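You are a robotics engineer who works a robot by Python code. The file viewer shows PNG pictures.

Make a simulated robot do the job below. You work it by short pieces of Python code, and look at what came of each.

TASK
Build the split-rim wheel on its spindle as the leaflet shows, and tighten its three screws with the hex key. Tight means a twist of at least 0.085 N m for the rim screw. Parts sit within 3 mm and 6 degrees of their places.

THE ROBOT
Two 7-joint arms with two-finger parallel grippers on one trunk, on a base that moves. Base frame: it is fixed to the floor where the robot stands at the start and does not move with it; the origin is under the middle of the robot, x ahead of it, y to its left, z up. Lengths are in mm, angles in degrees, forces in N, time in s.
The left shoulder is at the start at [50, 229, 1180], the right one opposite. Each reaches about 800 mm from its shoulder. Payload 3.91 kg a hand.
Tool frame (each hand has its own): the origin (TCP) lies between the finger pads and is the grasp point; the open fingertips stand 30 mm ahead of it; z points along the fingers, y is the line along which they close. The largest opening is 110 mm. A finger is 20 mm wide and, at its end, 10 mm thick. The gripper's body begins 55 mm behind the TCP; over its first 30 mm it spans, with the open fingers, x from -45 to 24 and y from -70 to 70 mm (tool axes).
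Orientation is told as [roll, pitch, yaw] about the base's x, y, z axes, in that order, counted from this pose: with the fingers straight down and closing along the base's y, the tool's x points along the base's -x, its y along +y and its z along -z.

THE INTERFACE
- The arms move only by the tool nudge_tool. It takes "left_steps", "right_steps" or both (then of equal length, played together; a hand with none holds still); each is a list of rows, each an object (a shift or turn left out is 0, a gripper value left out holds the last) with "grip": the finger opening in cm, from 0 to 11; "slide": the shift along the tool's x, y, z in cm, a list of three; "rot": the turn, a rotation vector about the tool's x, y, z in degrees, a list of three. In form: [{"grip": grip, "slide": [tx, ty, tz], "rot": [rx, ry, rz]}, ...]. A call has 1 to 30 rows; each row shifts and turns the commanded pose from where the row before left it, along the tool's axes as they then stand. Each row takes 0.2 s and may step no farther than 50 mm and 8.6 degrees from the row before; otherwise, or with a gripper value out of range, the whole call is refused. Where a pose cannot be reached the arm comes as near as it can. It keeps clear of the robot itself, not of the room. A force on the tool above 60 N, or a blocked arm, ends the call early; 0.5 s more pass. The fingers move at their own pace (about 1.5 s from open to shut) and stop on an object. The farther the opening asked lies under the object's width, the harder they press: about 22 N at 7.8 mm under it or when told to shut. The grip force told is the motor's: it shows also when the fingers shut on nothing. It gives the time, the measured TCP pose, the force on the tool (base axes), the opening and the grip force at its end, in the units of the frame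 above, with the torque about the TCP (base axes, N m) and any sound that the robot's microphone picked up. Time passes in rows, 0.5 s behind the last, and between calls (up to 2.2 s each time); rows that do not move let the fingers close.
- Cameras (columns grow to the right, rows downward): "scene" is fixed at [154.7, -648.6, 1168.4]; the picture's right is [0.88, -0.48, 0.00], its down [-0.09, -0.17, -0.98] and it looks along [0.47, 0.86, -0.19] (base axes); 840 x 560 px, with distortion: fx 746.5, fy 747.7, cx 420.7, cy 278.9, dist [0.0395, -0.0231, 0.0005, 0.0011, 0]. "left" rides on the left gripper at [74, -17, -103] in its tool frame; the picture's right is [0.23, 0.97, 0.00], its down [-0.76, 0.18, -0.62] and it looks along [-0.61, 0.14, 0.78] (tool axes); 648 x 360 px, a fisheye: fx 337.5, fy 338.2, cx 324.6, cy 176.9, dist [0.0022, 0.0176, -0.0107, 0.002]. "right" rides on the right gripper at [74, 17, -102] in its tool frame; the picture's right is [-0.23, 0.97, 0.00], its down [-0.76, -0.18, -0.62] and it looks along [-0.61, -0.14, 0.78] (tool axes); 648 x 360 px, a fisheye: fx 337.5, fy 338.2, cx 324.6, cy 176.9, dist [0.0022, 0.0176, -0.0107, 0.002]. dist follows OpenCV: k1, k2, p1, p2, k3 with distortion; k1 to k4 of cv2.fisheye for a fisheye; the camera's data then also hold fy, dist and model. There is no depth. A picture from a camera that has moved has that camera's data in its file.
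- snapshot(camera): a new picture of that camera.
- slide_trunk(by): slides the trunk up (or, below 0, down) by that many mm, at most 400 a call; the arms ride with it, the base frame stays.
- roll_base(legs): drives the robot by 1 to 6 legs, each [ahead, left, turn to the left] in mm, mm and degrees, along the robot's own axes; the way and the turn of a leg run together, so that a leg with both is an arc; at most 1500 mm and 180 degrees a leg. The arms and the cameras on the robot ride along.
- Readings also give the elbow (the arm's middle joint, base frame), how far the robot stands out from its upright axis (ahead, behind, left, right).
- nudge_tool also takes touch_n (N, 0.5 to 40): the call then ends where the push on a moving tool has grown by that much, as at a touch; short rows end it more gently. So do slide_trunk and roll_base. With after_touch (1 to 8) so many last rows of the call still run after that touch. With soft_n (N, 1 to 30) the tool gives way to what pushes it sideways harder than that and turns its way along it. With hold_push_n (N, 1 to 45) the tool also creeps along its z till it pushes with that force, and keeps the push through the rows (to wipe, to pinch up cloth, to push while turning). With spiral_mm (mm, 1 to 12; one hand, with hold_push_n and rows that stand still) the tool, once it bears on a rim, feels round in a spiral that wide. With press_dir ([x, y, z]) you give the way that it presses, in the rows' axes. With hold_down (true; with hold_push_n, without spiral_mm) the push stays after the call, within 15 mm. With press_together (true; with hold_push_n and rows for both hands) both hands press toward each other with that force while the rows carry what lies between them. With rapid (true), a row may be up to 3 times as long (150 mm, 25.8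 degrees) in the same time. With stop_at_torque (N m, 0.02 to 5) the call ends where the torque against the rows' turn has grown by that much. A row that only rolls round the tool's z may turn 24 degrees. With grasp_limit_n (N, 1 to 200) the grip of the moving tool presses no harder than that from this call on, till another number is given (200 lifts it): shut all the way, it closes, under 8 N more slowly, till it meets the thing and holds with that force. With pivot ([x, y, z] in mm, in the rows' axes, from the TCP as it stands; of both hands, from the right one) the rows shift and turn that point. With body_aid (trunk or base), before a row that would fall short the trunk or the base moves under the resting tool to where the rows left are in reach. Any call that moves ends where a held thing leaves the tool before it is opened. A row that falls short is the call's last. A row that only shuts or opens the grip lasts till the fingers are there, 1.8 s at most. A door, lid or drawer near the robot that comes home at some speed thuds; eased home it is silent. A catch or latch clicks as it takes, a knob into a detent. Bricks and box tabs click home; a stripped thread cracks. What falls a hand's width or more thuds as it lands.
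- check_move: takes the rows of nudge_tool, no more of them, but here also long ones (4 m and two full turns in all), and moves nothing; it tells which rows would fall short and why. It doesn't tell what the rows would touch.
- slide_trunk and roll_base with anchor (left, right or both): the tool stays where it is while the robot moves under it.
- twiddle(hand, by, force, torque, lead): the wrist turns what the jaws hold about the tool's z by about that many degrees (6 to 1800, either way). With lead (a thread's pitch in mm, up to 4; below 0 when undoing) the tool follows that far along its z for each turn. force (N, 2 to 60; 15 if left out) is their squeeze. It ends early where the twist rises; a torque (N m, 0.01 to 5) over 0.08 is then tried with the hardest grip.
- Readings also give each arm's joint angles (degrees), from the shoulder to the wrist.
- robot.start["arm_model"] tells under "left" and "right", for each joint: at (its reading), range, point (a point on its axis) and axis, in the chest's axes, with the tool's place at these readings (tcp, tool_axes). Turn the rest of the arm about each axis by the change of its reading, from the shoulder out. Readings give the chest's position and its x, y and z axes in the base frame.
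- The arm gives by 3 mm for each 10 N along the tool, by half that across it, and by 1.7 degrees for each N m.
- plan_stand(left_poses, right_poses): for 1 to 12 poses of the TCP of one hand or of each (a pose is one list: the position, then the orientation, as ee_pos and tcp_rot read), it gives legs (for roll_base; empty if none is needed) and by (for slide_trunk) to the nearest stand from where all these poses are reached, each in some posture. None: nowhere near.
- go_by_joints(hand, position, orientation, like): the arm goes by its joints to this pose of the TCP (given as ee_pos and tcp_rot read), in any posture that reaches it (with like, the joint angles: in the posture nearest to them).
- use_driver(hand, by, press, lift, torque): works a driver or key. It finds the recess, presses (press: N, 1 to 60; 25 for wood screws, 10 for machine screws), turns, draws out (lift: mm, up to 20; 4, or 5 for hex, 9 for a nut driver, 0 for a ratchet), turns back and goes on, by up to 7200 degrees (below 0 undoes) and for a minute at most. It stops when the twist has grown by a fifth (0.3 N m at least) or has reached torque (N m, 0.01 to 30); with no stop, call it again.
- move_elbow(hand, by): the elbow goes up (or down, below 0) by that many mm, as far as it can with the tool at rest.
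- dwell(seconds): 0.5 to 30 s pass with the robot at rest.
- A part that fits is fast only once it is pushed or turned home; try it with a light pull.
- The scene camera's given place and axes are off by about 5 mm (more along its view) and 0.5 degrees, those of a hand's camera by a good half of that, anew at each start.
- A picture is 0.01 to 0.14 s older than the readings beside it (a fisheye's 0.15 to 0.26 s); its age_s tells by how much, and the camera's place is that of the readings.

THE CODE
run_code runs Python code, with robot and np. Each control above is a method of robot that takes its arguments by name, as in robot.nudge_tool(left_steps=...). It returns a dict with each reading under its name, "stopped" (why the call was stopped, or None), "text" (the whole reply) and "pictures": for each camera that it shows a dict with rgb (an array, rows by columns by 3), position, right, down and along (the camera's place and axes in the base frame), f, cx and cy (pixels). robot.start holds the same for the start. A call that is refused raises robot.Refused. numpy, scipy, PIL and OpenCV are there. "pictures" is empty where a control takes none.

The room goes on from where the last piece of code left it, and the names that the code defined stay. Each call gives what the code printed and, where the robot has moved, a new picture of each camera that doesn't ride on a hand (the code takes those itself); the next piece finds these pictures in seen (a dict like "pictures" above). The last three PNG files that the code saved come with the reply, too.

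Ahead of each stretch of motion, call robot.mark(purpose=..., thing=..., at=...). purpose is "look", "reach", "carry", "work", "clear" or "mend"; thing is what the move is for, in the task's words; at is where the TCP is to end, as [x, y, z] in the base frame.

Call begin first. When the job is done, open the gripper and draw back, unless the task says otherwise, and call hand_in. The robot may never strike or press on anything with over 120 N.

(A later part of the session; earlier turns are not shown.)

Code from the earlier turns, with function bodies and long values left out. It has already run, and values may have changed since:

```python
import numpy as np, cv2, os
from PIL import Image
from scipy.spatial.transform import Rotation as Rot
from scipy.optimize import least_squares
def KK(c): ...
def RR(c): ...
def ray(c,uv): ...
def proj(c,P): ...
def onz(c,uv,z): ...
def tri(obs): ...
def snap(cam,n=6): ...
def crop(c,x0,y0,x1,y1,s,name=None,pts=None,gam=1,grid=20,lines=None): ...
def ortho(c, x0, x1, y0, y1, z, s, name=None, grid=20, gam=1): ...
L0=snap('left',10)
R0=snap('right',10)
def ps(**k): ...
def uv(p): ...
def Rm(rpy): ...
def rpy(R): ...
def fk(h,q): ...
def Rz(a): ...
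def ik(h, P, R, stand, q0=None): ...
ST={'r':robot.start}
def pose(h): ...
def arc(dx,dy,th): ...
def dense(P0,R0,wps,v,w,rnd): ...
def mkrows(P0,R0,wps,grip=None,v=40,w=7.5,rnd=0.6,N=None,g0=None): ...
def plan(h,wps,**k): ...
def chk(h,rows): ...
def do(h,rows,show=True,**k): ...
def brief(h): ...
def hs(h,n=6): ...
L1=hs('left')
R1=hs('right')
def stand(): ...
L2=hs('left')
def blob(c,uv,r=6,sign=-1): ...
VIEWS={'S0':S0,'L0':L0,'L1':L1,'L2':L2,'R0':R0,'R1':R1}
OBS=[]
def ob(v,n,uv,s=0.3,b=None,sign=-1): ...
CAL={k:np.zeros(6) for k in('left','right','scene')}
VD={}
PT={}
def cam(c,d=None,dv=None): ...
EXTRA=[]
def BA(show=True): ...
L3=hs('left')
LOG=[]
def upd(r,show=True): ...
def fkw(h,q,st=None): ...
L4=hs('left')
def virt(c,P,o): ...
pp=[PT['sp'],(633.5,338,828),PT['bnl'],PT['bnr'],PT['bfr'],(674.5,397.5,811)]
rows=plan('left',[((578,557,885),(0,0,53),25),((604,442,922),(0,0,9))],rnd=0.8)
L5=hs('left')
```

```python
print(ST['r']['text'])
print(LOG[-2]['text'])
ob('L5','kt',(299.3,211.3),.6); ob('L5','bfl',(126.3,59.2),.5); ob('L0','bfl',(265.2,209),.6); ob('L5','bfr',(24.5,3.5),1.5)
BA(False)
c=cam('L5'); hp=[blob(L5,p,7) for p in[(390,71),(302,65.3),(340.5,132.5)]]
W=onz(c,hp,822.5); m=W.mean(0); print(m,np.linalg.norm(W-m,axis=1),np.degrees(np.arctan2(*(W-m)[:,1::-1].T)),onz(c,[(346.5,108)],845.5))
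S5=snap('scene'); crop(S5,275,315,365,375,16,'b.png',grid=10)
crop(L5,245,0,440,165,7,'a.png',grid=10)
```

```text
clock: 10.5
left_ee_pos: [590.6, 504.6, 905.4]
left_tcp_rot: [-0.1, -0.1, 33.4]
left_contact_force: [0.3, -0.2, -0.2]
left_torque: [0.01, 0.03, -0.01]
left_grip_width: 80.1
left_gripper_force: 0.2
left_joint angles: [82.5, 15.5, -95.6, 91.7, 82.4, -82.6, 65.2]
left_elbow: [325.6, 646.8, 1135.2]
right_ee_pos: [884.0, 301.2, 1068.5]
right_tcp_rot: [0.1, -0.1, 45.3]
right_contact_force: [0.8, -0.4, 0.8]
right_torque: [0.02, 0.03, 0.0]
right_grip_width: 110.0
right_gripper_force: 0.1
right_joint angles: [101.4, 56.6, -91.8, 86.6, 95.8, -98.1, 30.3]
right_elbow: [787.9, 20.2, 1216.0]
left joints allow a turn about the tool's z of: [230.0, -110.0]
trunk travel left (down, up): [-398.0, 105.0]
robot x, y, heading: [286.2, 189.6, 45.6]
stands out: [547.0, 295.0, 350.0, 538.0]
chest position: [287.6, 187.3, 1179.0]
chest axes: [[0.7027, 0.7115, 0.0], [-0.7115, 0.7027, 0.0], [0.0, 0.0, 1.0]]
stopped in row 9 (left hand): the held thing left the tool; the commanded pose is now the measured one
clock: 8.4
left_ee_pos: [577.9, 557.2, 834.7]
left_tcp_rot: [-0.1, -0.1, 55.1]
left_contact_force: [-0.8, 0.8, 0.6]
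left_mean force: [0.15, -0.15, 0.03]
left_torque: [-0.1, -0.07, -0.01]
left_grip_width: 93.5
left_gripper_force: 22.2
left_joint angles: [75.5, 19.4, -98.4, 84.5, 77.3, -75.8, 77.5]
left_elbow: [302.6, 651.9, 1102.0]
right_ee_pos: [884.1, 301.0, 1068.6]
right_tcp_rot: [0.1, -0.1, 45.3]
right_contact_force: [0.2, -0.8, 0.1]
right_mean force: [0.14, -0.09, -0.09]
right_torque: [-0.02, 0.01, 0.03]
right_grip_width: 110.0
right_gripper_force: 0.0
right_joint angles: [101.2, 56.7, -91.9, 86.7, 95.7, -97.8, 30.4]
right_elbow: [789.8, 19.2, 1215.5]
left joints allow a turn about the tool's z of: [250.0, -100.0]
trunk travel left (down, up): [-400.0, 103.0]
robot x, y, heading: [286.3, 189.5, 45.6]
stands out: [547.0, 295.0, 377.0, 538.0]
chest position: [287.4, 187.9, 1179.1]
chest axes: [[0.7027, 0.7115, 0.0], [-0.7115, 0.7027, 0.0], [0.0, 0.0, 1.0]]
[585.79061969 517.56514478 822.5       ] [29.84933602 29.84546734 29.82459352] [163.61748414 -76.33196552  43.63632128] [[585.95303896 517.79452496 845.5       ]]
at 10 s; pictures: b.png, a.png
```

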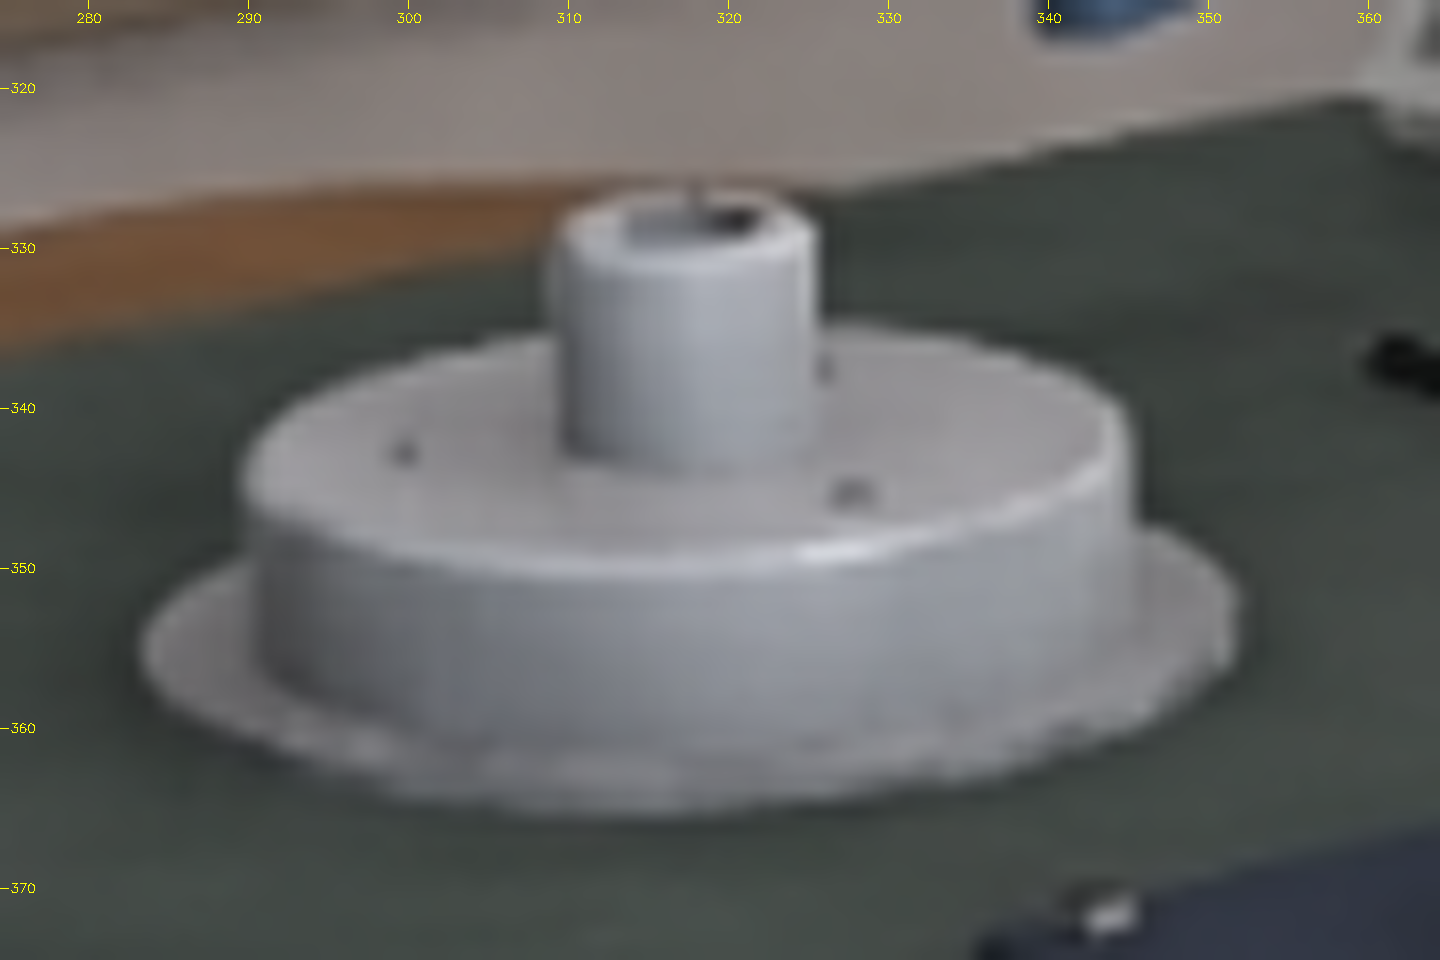

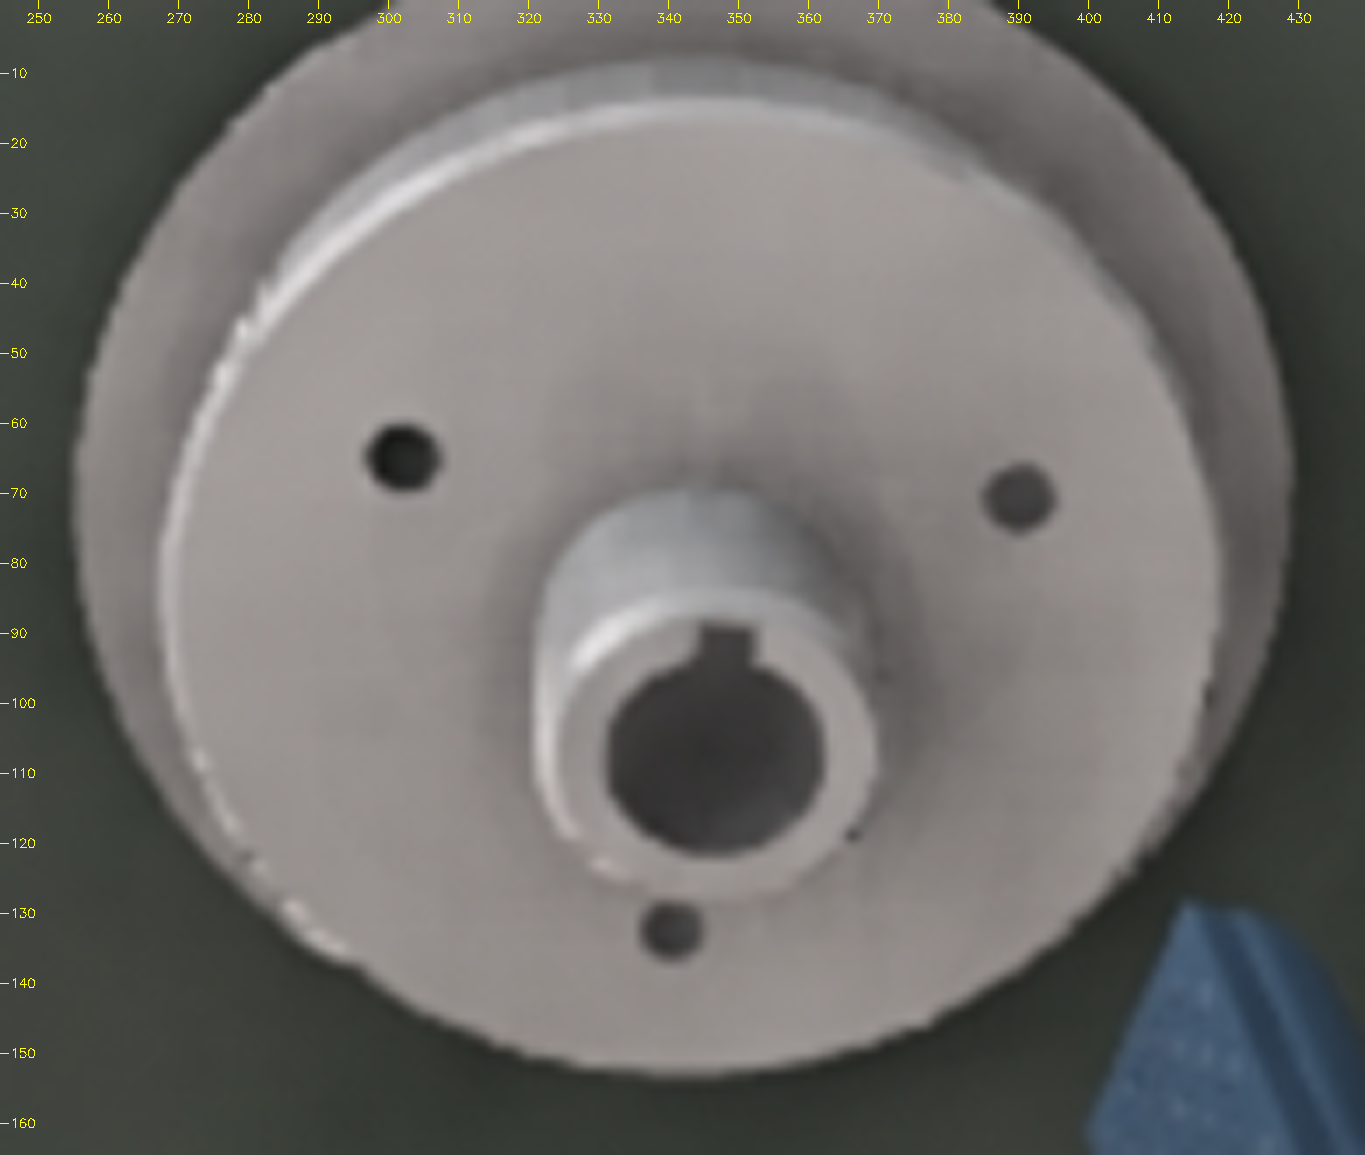

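```python
robot.mark(purpose='mend',thing='white rim half',at=[585.8,517.6,853.5])
rows=plan('left',[((585.8,517.6,880),(0,0,35),20),((585.8,517.6,858),(0,0,35),12)],grip=4.5)
do('left',rows,False); brief('left')
L6=hs('left'); VIEWS['L6']=L6
crop(L6,170,0,480,230,4,'a.png',grid=20,gam=.8,pts=proj(cam('L6'),np.r_[W,[[585.9,517.7,845.5]]]))
S6=snap('scene'); crop(S6,275,300,365,375,12,'b.png',grid=10)
```

```text
left [585.3, 518.5, 856.9] [0.1, -0.3, 34.8] F [0.0, -0.3, -0.1] T [-0.01, 0.02, 0.02] w 45.1 0.1 q [77.7, 16.4, -98.0, 88.7, 78.1, -78.4, 63.8] stop None
at 12 s; pictures: scene, a.png, b.png
```

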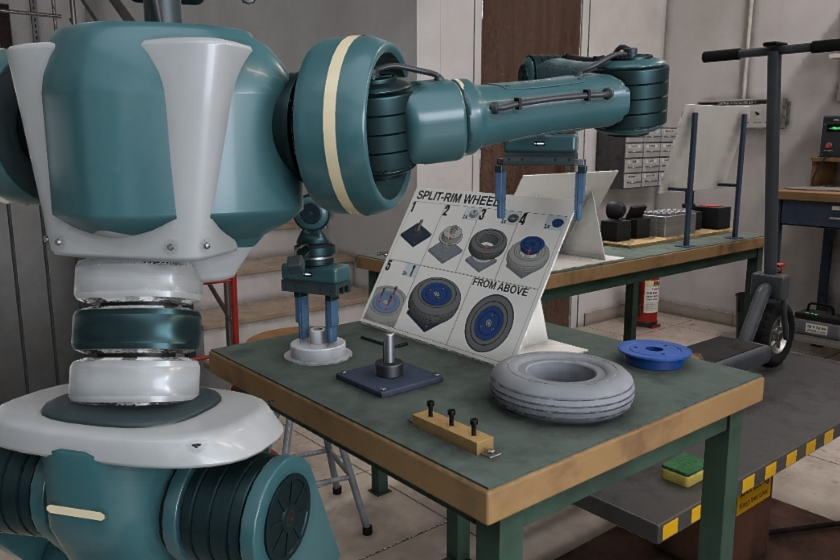

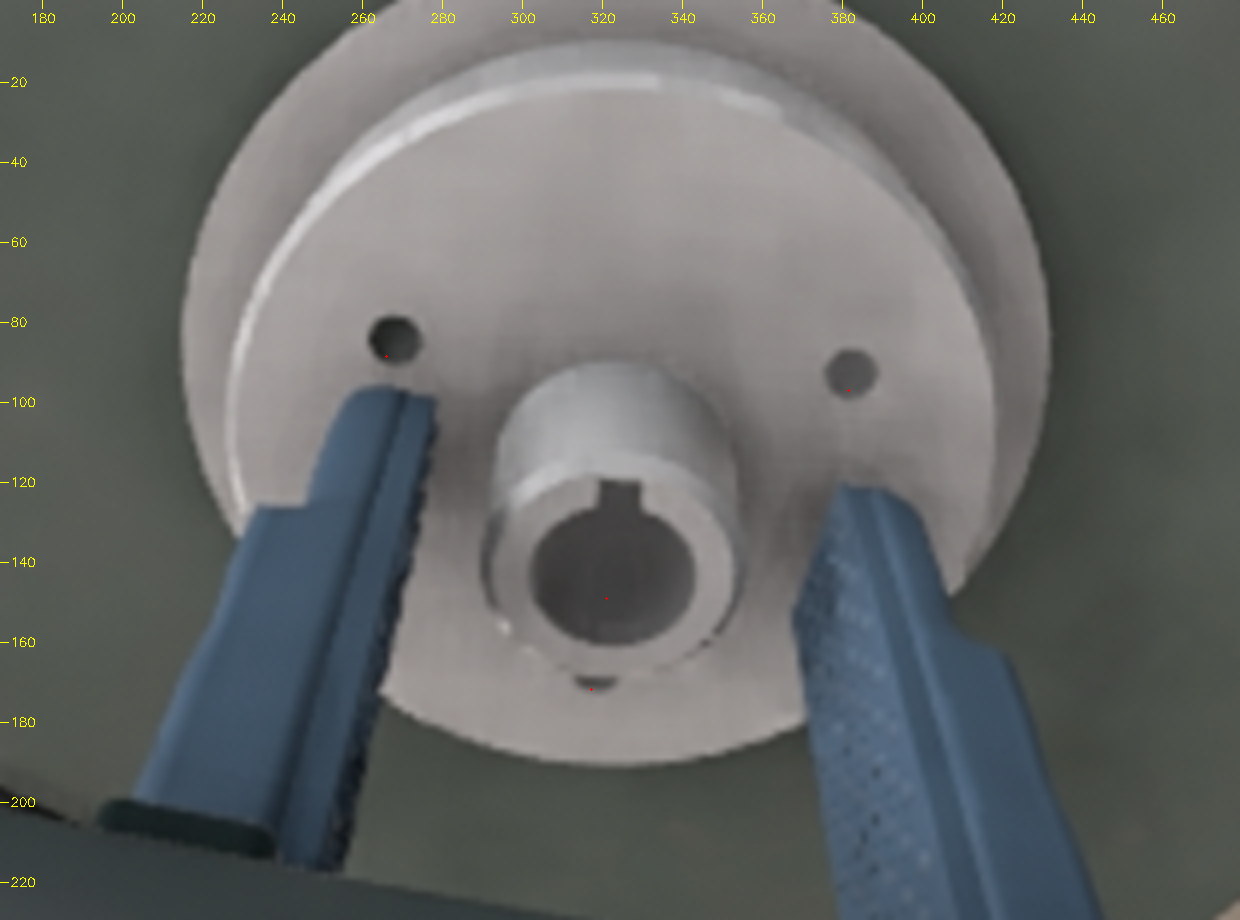

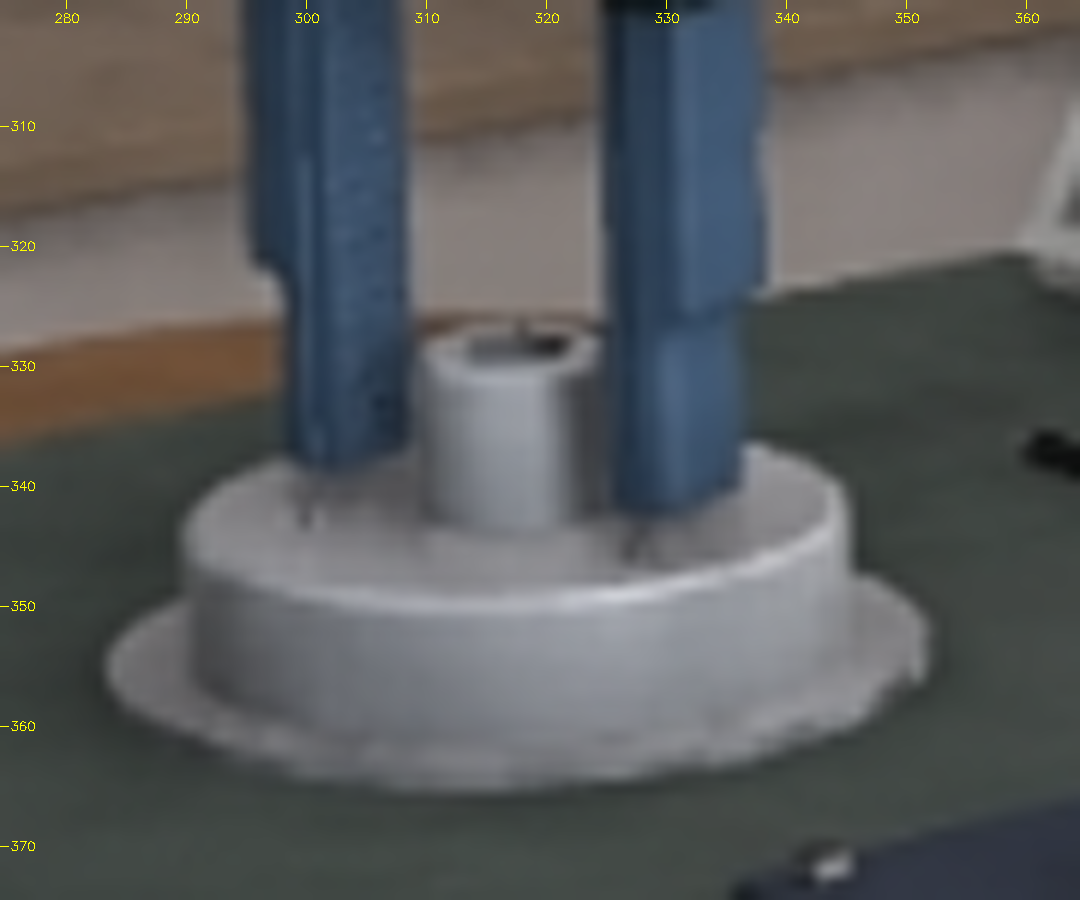

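```python
def tiles(items,s=10,h=14):
    ims=[crop(c,int(u)-h,int(v)-h,int(u)+h,int(v)+h,s,None,grid=5,gam=.7) for c,u,v in items]
    n=len(ims); k=min(n,5)
    while len(ims)%k: ims.append(np.zeros_like(ims[0]))
    return np.vstack([np.hstack(ims[i:i+k]) for i in range(0,len(ims),k)])
Image.fromarray(tiles([(L1,206,88),(L1,442,138),(L1,428,166),(L5,239,93),(L5,414,129),(L5,401,161),(L6,277,99),(L6,380,121),(L6,368,153),(L2,206,125),(R1,446,90),(R1,204,140),(R1,218,170),(R0,446,128)])).save('a.png')
```

```text
at 12 s; pictures: a.png
```

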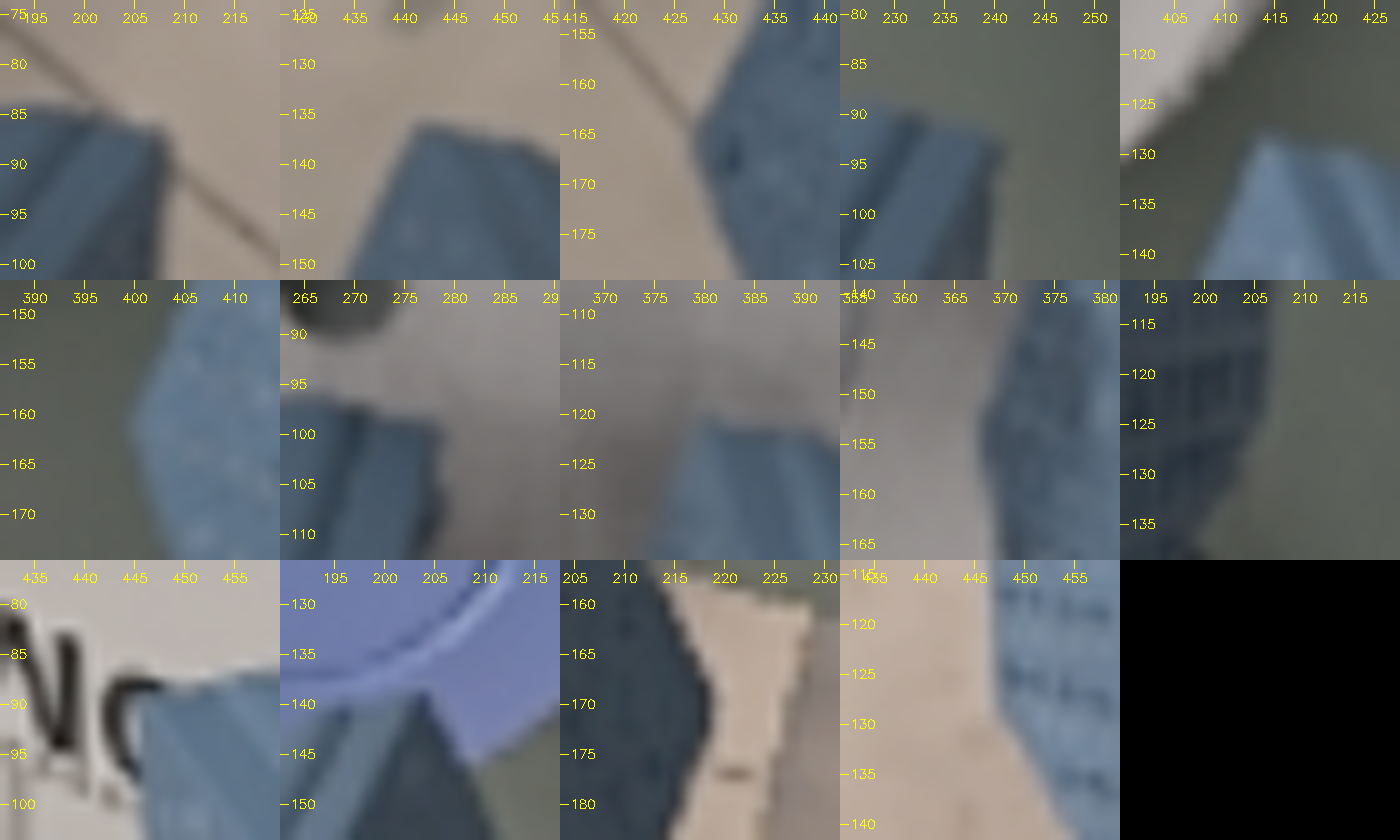

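```python
def orth(R): u_,_,vt=np.linalg.svd(R); return u_@vt
NOM={}
for h,cs in (('left',[L0,L1,L2,L3,L5,L6]),('right',[R0,R1])):
    NOM[h]=(np.mean([c['Rt'].T@(c['position']-c['tcp']) for c in cs]+[np.array([74,-17,-103] if h=='left' else [74,17,-102])],0),orth(np.mean([RR(c)@c['Rt'] for c in cs],0)))
print(NOM)
def fused(c):
    if 'fz' not in c:
        p,M=NOM[c['hand']]; R2=orth(RR(c).T@M); R=orth(R2+c['Rt']); c['fz']=((c['tcp']+c['position']-R@p)/2,R)
    return c['fz']
def camat(h,P,R,d=None,base=None):
    d=CAL[h] if d is None else d; p,M=NOM[h]
    o=dict(base if base is not None else (L0 if h=='left' else R0))
    o['position']=np.array(P)+R@(p+d[:3]); o['right'],o['down'],o['along']=M@Rot.from_rotvec(np.radians(d[3:])).as_matrix().T@R.T
    return o
def vpose(c,dv=None):
    if isinstance(c,str):
        if dv is None: dv=VD.get(c)
        c=VIEWS[c]
    P,R=fused(c)
    if dv is not None: P=P+dv[:3]; R=Rot.from_rotvec(np.radians(dv[3:])).as_matrix()@R
    return P,R
def cam(c,d=None,dv=None):
    if isinstance(c,str):
        if dv is None: dv=VD.get(c)
        c=VIEWS[c]
    if c.get('hand','scene')=='scene':
        d=CAL['scene'] if d is None else d; R=orth(RR(c)); o=dict(c)
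        o['position']=c['position']+R.T@d[:3]; o['right'],o['down'],o['along']=(R.T@Rot.from_rotvec(np.radians(d[3:])).as_matrix()).T
        return o
    return camat(c['hand'],*vpose(c,dv),d=d,base=c)
def tcam(c,d=None): return camat(c['hand'],np.zeros(3),np.eye(3),d,c)
FT={'left':[((1,-55.1),(208.5,86.7)),((1,55.1),(441.3,135.7)),((-1,55.1),(427,165.5)),((-1,-55.1),(206,125)),((1,-40.05),(240.7,92.8)),((1,40.05),(413.4,128)),((-1,40.05),(399.7,161.5)),((1,-22.55),(278.3,98.7)),((1,22.55),(379.7,120.5)),((-1,22.55),(367.5,153))],
    'right':[((1,55),(445.7,88.6)),((1,-55),(204,138.8)),((-1,-55),(219,170)),((-1,55),(447,128.5))]}
def ff(x,det=False):
    r=[]
    for h,d in (('left',x[:6]),('right',x[6:12])):
        c=camat(h,np.zeros(3),np.eye(3),d)
        for (sx,y),p in FT[h]:
            e=proj(c,[(sx*x[12],y+np.sign(y)*x[13],30+x[14])])[0]-p
            if det: print(h,sx,y,e.round(1))
            r+=list(e/.4)
        r+=list(d/np.array([2,2,2,.3,.3,.3]))
    return np.r_[r,(x[12]-10)/2,x[13]/.5,x[14]/.5]
s=least_squares(ff,np.r_[np.zeros(12),10,0,0]); print(s.x.round(2)); ff(s.x,True);
```

```text
{'left': (array([  73.4979131 ,  -17.08012423, -101.49028056]), array([[ 2.27148381e-01,  9.73860139e-01, -2.06666386e-04],
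       [-7.61927998e-01,  1.77584012e-01, -6.22839983e-01],
       [-6.06522331e-01,  1.41634558e-01,  7.82349227e-01]])), 'right': (array([  73.35663129,   17.86550865, -101.95700529]), array([[-0.22714794,  0.97385915,  0.00147067],
       [-0.76168083, -0.17671697, -0.62338866],
       [-0.60683286, -0.14272163,  0.78191075]]))}
[ 2.89 -1.17 -3.83 -0.09  0.09  0.11  1.11  0.29  2.61  0.14  0.21 -0.13
  9.74  0.77  0.08]
left 1 -55.1 [-0.4  0.5]
left 1 55.1 [ 0.2 -0.7]
left -1 55.1 [-0.5  0.7]
left -1 -55.1 [ 0.3 -0.8]
left 1 -40.05 [-0.3 -0.3]
left 1 40.05 [0.6 0.2]
left -1 40.05 [ 0.3 -0.8]
left 1 -22.55 [0.5 0.6]
left 1 22.55 [-0.3 -0.4]
left -1 22.55 [-0.4  1. ]
right 1 55 [-0.1  0.8]
right 1 -55 [-0.4 -0.5]
right -1 -55 [0.4 0.5]
right -1 55 [ 0.1 -0.8]
at 12 s; pictures: none, as the robot has not moved
```

```python
CAL['left']=s.x[:6].copy(); CAL['right']=s.x[6:12].copy(); FP=s.x[12:].copy(); VD.clear()
def BA(show=True,only=None):
    names=sorted({o[1] for o in OBS}); vs=sorted({o[0] for o in OBS if VIEWS[o[0]]['hand']!='scene'})
    for n in names:
        if n not in PT: PT[n]=tri([(cam(o[0]),o[2]) for o in OBS if o[1]==n])[0]
    ks=['left','right','scene']
    x0=np.r_[np.concatenate([CAL[k] for k in ks]),FP,np.concatenate([VD.get(v,np.zeros(6)) for v in vs]),np.concatenate([PT[n] for n in names])]
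    byv={v:[o for o in OBS if o[0]==v] for v in {o[0] for o in OBS}}
    def un(x):
        return {k:x[6*i:6*i+6] for i,k in enumerate(ks)},{v:x[21+6*i:27+6*i] for i,v in enumerate(vs)},{n:x[21+6*len(vs)+3*i:24+6*len(vs)+3*i] for i,n in enumerate(names)}
    def f(x,det=False):
        C,D,P=un(x); r=[]; dd={}
        for v,os_ in byv.items():
            c=cam(VIEWS[v],C[VIEWS[v]['hand']],D.get(v))
            e=proj(c,[P[o[1]] for o in os_])-np.array([o[2] for o in os_])
            if det: dd[v]={o[1]:ee.round(1).tolist() for o,ee in zip(os_,e) if np.abs(ee).max()>2*o[3]}
            r.append((e/np.array([o[3] for o in os_])[:,None]).ravel())
        r.append(C['scene']/np.array([4,4,7,.4,.4,.4]))
        for h in('left','right'):
            c=camat(h,np.zeros(3),np.eye(3),C[h])
            r.append(((proj(c,[(a[0]*x[18],a[1]+np.sign(a[1])*x[19],30+x[20]) for a,p in FT[h]])-np.array([p for a,p in FT[h]]))/.8).ravel())
            r.append(C[h]/np.array([2,2,2,.3,.3,.3]))
        r.append([(x[18]-10)/1,x[19]/.5,x[20]/.5])
        for v in vs: r.append(D[v]/np.array([.8,.8,.8,.12,.12,.12]))
        for g in EXTRA: r.append(np.atleast_1d(g(P,C,D)))
        return dd if det else np.concatenate(r)
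    s=least_squares(f,x0,loss='soft_l1',f_scale=2,x_scale='jac',max_nfev=15)
    C,D,P=un(s.x); CAL.update(C); VD.update(D); PT.update(P); FP[:]=s.x[18:21]
    sd=np.sqrt(np.diag(np.linalg.pinv(s.jac.T@s.jac))); Cs,Ds,Ps=un(sd)
    if show:
        for k in ks: print(k,C[k].round(2),Cs[k].round(2))
        for n in names:
            if only is None or n in only: print(n,P[n].round(1),Ps[n].round(1))
        print({k:v for k,v in f(s.x,True).items() if v},'cost',round(s.cost,1),FP.round(2))
        print({k:v[:3].round(1).tolist() for k,v in VD.items()})
for n,p in zip(('x1','x2','x3'),hp): ob('L5',n,p)
ob('L5','xt',(346.5,108),.4); PT.update(x1=W[0],x2=W[1],x3=W[2],xt=np.array([585.9,517.7,845.5]))
ob('L6','x1',(382,93),b=9); ob('L6','x2',(268,84.3),b=9); ob('L6','xt',(322.6,143.3),.5)
ob('S0','x1',(299.7,342.8),.5); ob('S0','x2',(327.7,345.4),.5); ob('S0','xt',(317.6,328.4),.4)
def ring(P,a,t=None):
    W=np.array([P[n] for n in a]); m=W.mean(0); r=list((np.linalg.norm(W-m,axis=1)-30)/.15)+list((W[:,2]-m[2])/.1)
    if t: r+=list((P[t][:2]-m[:2])/.2)
    return r
EXTRA[:]=[lambda P,C,D:np.r_[ring(P,('w1','w2','w3'),'wt'),ring(P,('x1','x2','x3'),'xt'),ring(P,('b1','b2','b3')),(P['xt'][2]-P['wt'][2])/.1,(P['x1'][2]-P['w1'][2])/.1],
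          lambda P,C,D:np.r_[(P['sp'][:2]-np.mean([P[n][:2] for n in('bnl','bnr','bfl','bfr')],0))/.2,[(P[n][2]-P['bnl'][2])/.1 for n in('bnr','bfl','bfr')]]]
BA()
def intool(v,n): P,R=vpose(v); return (R.T@(PT[n]-P)).round(2)
print(intool('L6','xt'),intool('L3','wt'))
```

```text
left [ 2.4  -1.26 -3.35 -0.06  0.1  -0.07] [0.65 0.37 1.   0.11 0.14 0.11]
right [ 1.84  0.03  3.62 -0.   -0.32  0.  ] [0.69 0.51 0.93 0.15 0.19 0.13]
scene [-2.41  2.11 -9.6   0.01  0.2   0.13] [2.56 2.87 3.05 0.13 0.11 0.16]
b1 [1037.8  231.1  822.6] [1.6 1.2 1.9]
b2 [1086.4  212.8  822.6] [1.7 1.3 1.9]
b3 [1046.3  179.9  822.6] [1.7 1.2 1.9]
bfl [673.8 397.2 809.8] [0.9 0.8 1.3]
bfr [693.6 296.5 809.8] [1.1 1.1 1.3]
bnl [574.  376.8 809.8] [1.  1.1 1.3]
bnr [592.9 276.7 809.8] [1.1 1.2 1.3]
cor [568.9 -32.2 794.2] [1.3 1.6 1.9]
ks [749.1 500.9 800.6] [1.1 0.9 1.4]
kt [694.2 581.9 800.1] [0.9 0.9 1.5]
s3 [611.7  63.2 833.3] [1.3 1.6 1.7]
sp [633.6 336.8 872.1] [0.8 0.8 1.4]
w1 [547.6 555.8 821.9] [0.6 0.7 1.2]
w2 [593.  530.7 821.9] [0.6 0.7 1.2]
w3 [592.1 582.6 821.9] [0.6 0.7 1.2]
wt [577.5 556.3 844.8] [0.6 0.7 1.2]
x1 [556.4 524.9 821.8] [0.6 0.7 1.2]
x2 [592.  487.1 821.8] [0.6 0.7 1.2]
x3 [606.9 536.9 821.8] [0.6 0.7 1.2]
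xt [585.2 516.3 844.8] [0.6 0.7 1.2]
{} cost 30.3 [ 9.67  0.54 -0.1 ]
{'L0': [-0.2, 0.1, -0.3], 'L1': [0.2, 0.6, 0.2], 'L2': [-1.0, -0.2, -0.3], 'L3': [0.6, -0.1, -0.2], 'L5': [-0.6, -0.3, -0.2], 'L6': [0.5, -0.1, 1.3], 'R0': [0.4, -0.0, 0.2], 'R1': [0.2, 0.2, -0.2]}
[ 1.75 -1.58 13.09] [  1.19   0.34 -10.03]
at 12 s; pictures: none, as the robot has not moved
```

```python
do('left',[{'slide':[.09,-.08,.26],'grip':3.6},{'slide':[.08,-.08,.24]},{'grip':0}],False); brief('left')
L7=hs('left'); VIEWS['L7']=L7
do('left',[{'slide':[0,0,-.2]},{'slide':[0,0,-.4]},{'slide':[0,0,-.4]},{'slide':[0,0,-.2]},{},{}],False); brief('left'); print(ST['r'].get('left_mean force'))
L8=hs('left'); VIEWS['L8']=L8
Image.fromarray(np.hstack([crop(c,210,0,440,210,3.3,None,grid=20,gam=.8) for c in (L7,L8)])).save('a.png')
```

```text
left [585.7, 517.1, 853.4] [0.0, -0.3, 35.1] F [-0.3, -0.4, 2.7] T [0.05, -0.02, -0.01] w 27.6 22.1 q [77.3, 16.1, -98.1, 88.6, 77.5, -78.2, 64.6] stop None
left [584.5, 516.4, 864.3] [0.0, -0.3, 35.1] F [-0.5, -0.6, -3.0] T [-0.02, 0.01, 0.0] w 27.6 22.1 q [78.8, 16.4, -98.3, 89.5, 78.9, -78.5, 64.8] stop None
[0.27, 0.15, -3.13]
at 15 s; pictures: scene, a.png
```

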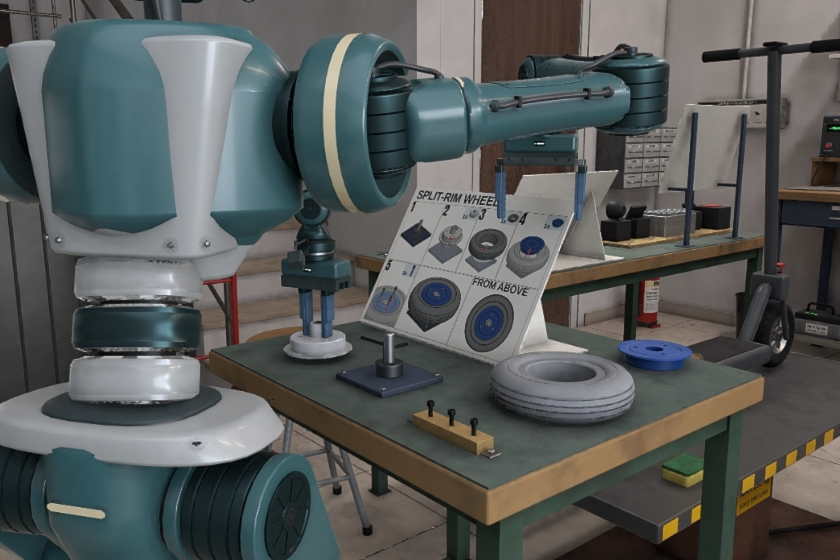

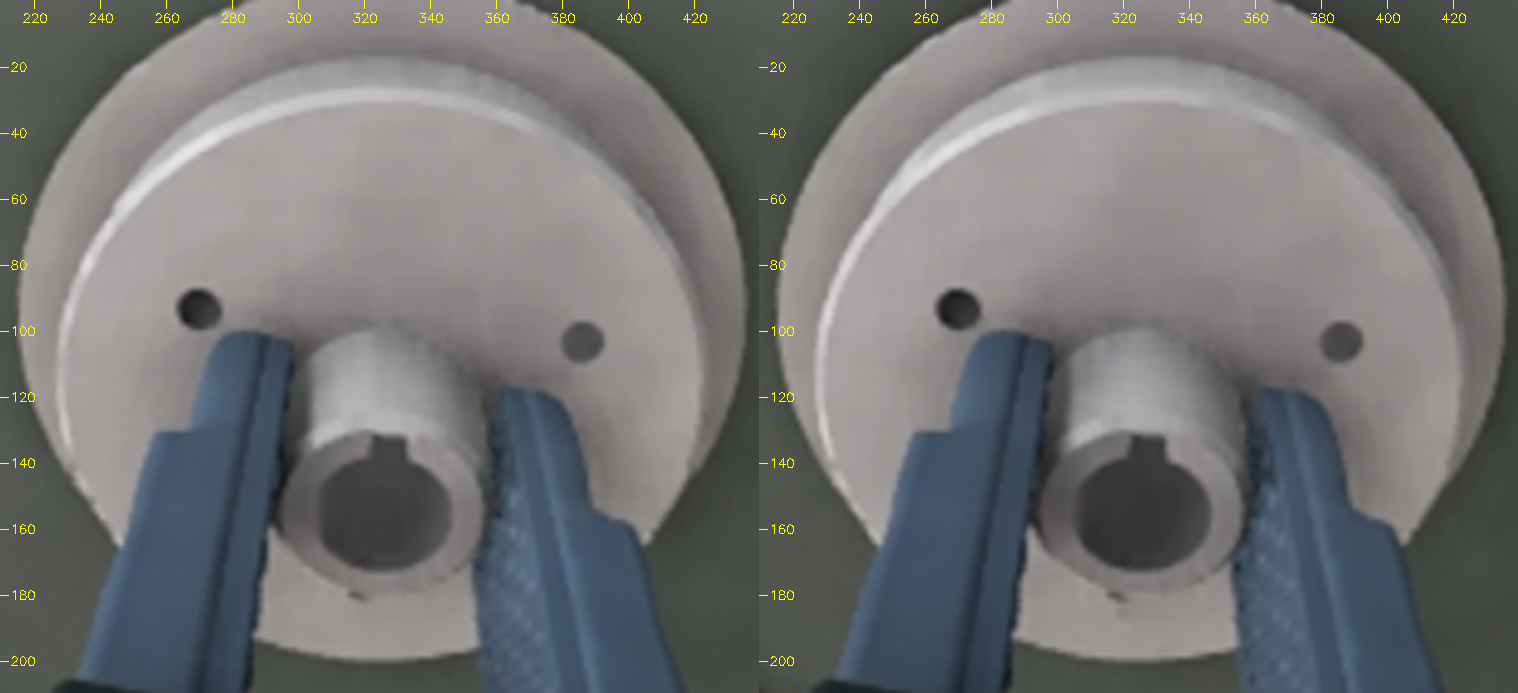

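```python
robot.mark(purpose='carry',thing='white rim half',at=[633.6,336.8,883])
print(proj(camat('left',(604,432,940),Rm((0,0,8))),pp).round().tolist())
rows=plan('left',[((587,508,895),(0,0,32),20),((604,432,940),(0,0,8))],v=28,w=6,rnd=0.9)
do('left',rows,False); brief('left')
L9=hs('left'); VIEWS['L9']=L9
crop(L9,0,0,648,360,2,'a.png',grid=40,pts=proj(cam('L9'),[PT[n] for n in('sp','bnl','bnr','bfl','bfr')]))
crop(L9,90,0,240,140,8,'b.png',grid=10,gam=.7,pts=proj(cam('L9'),[PT[n] for n in('sp','bnl','bnr','bfl','bfr')]))
for c in (L7,L8,L9): print(blob(c,(386,103),9),blob(c,(269.7,93.3),8))
```

```text
[[158.0, 91.0], [185.0, 64.0], [266.0, -4.0], [131.0, -11.0], [139.0, 110.0], [253.0, 124.0]]
left [605.5, 430.7, 940.6] [0.2, 0.2, 8.1] F [0.2, 0.2, -2.4] T [-0.01, 0.04, -0.01] w 27.6 21.7 q [85.0, 5.8, -93.3, 92.4, 84.9, -86.7, 49.5] stop None
(np.float64(385.87), np.float64(103.39)) (np.float64(269.88), np.float64(93.44))
(np.float64(385.8), np.float64(103.45)) (np.float64(270.0), np.float64(93.48))
(np.float64(385.73), np.float64(103.36)) (np.float64(269.92), np.float64(93.37))
at 17 s; pictures: scene, a.png, b.png
```

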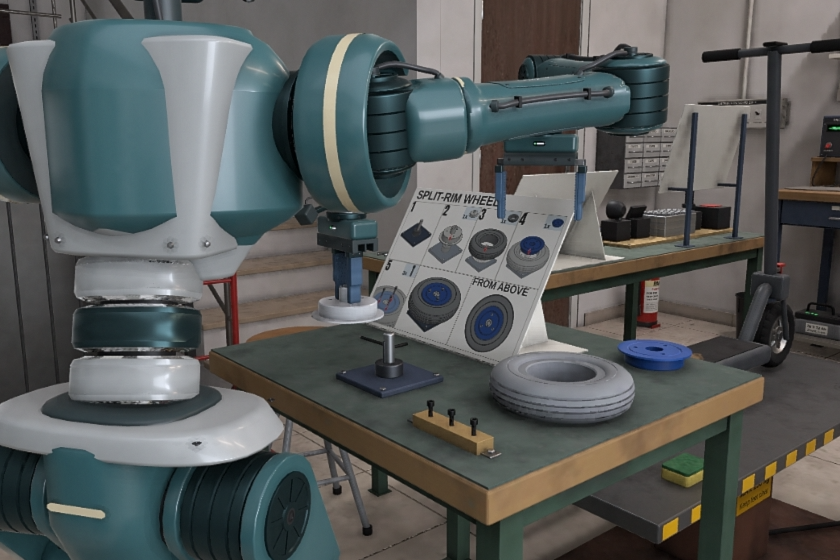

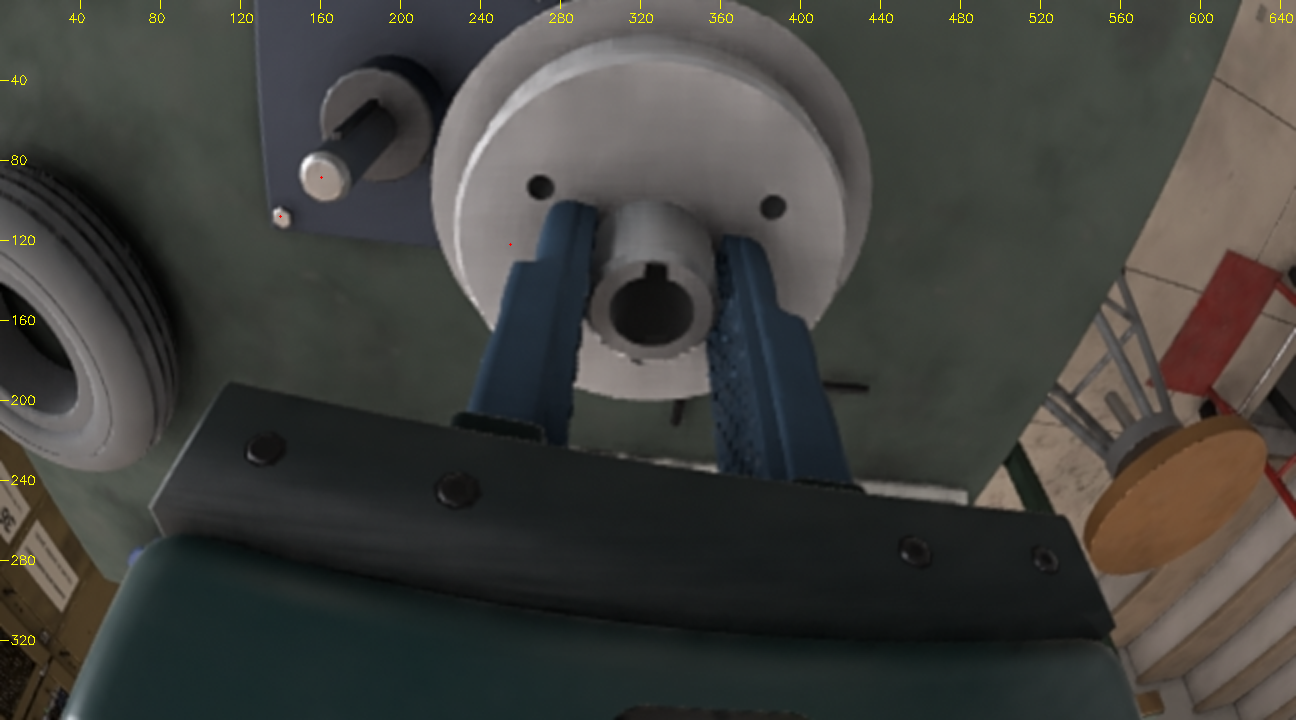

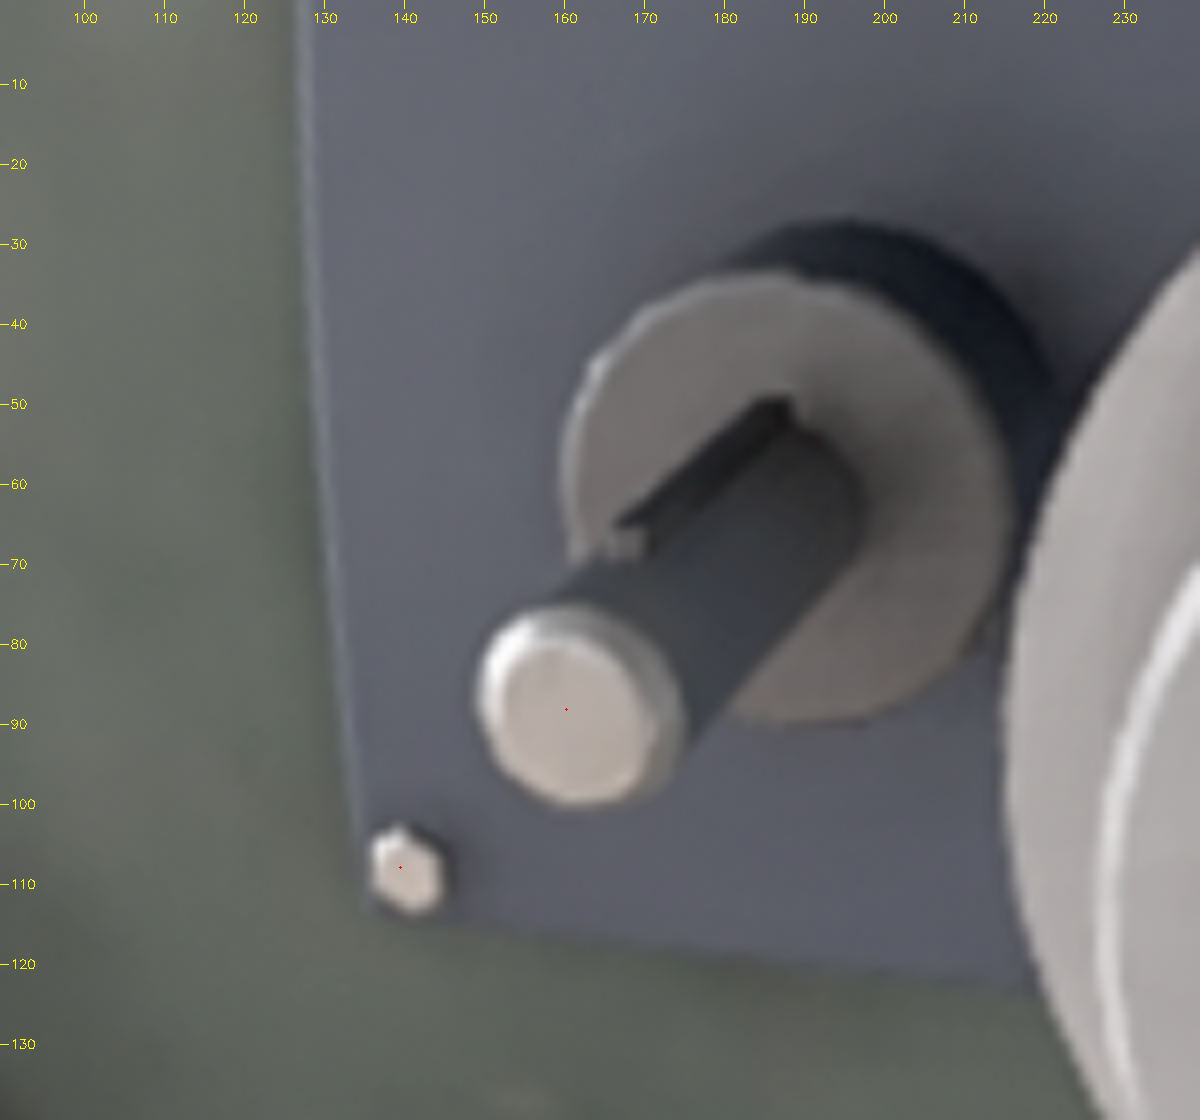

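```python
ob('L9','sp',(160.9,89.7),.4); ob('L9','bfr',(140,109),.5); ob('L9','col',(187.4,61.8),.5); ob('S0','col',(388.6,362.3),.5); ob('L0','col',(231.8,192.6),.6)
ob('L7','x1',(385.87,103.39)); ob('L7','x2',(269.88,93.44)); ob('L7','xt',(325.7,155.3),.5)
EXTRA.append(lambda P,C,D:(P['col'][:2]-P['sp'][:2])/.15)
BA(only=('sp','col','xt','x1','bnl','bfr','bfl','bnr'))
ih=intool('L7','xt'); print('in hand',ih,intool('L7','x1'),intool('L7','x2'),intool('L7','x3'))
c=cam('L9'); k=onz(c,[(186.3,49.2)],PT['col'][2])[0]-PT['col']; print('key',k,np.degrees(np.arctan2(k[1],k[0]))%360)
d=intool('L7','x3')-ih; kt=np.degrees(np.arctan2(-d[1],-d[0])); print('keyway in tool',kt)
B=np.array([PT[n] for n in('bnr','bfr','bfl','bnl')]); e=np.roll(B,-1,0)-B; print(np.degrees(np.arctan2(e[:,1],e[:,0]))%90)
```

```text
left [ 2.27 -1.27 -2.93 -0.08  0.08 -0.08] [0.62 0.36 0.98 0.11 0.13 0.11]
right [ 1.72  0.04  3.87  0.01 -0.32  0.02] [0.68 0.51 0.91 0.15 0.19 0.13]
scene [-2.340e+00  2.060e+00 -1.008e+01 -1.000e-02  2.000e-01  1.400e-01] [2.52 2.84 3.05 0.13 0.11 0.16]
bfl [673.9 397.6 809.6] [0.9 0.7 1.3]
bfr [694.  296.8 809.6] [0.9 0.8 1.3]
bnl [574.1 377.2 809.6] [0.9 1.  1.3]
bnr [593.  277.1 809.6] [1.  1.  1.3]
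col [633.6 337.3 825.4] [0.7 0.7 1.3]
sp [633.7 337.2 872.4] [0.7 0.6 1.2]
x1 [556.7 525.2 821.5] [0.5 0.6 1.1]
xt [585.4 516.6 844.5] [0.6 0.6 1.1]
{} cost 34.1 [ 9.65  0.45 -0.05]
{'L0': [-0.2, 0.2, -0.3], 'L1': [0.2, 0.6, 0.2], 'L2': [-1.0, -0.2, -0.2], 'L3': [0.7, 0.0, -0.1], 'L5': [-0.5, -0.2, -0.2], 'L6': [0.6, 0.0, 1.4], 'R0': [0.4, 0.0, 0.2], 'R1': [0.2, 0.2, -0.1], 'L7': [-0.2, -0.2, -0.3], 'L9': [-0.2, -0.4, -0.2]}
in hand [-0.76  0.21  8.9 ] [17.91 23.79 31.73] [ 10.63 -27.62  31.79] [-30.24   4.46  32.03]
key [-9.52706158 -2.66599939  0.        ] 195.6334467551258
keyway in tool -8.203554953717436
[11.03693439 11.28514787 11.50532789 10.73693122]
at 17 s; pictures: none, as the robot has not moved
```

```python
rows=plan('left',[((632.9,337.0,940),(0,0,2.8)),((632.9,337.0,933),(0,0,2.8),8)],v=25,w=6,rnd=0.7)
do('left',rows,False); brief('left')
L10=hs('left'); VIEWS['L10']=L10
P,R=vpose('L10'); print(P,rpy(R))
crop(L10,130,0,520,220,4,'a.png',grid=20,gam=.8,pts=proj(cam('L10'),[PT[n] for n in('sp','bnl','bnr','bfl','bfr')]))
S10=snap('scene',10); S10['hand']='scene'
t=np.linspace(0,2*np.pi,40); circ=lambda c,r:np.array(c)+r*np.c_[np.cos(t),np.sin(t),0*t]
crop(S10,340,280,440,380,11,'b.png',grid=10,pts=proj(cam(S10),np.r_[circ(PT['sp']+[0,0,6.5],58),circ(PT['sp']+[0,0,27],47),[PT['sp']]]))
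```

```text
left [631.3, 338.4, 933.3] [-0.1, -0.1, 2.9] F [0.5, -0.4, -2.7] T [-0.03, 0.0, 0.04] w 27.6 22.5 q [84.6, -9.0, -94.5, 84.9, 85.0, -85.7, 51.8] stop None
[631.31253324 338.7621785  933.68545261] [-0.16018274 -0.08452717  2.83971903]
at 19 s; pictures: scene, a.png, b.png
```

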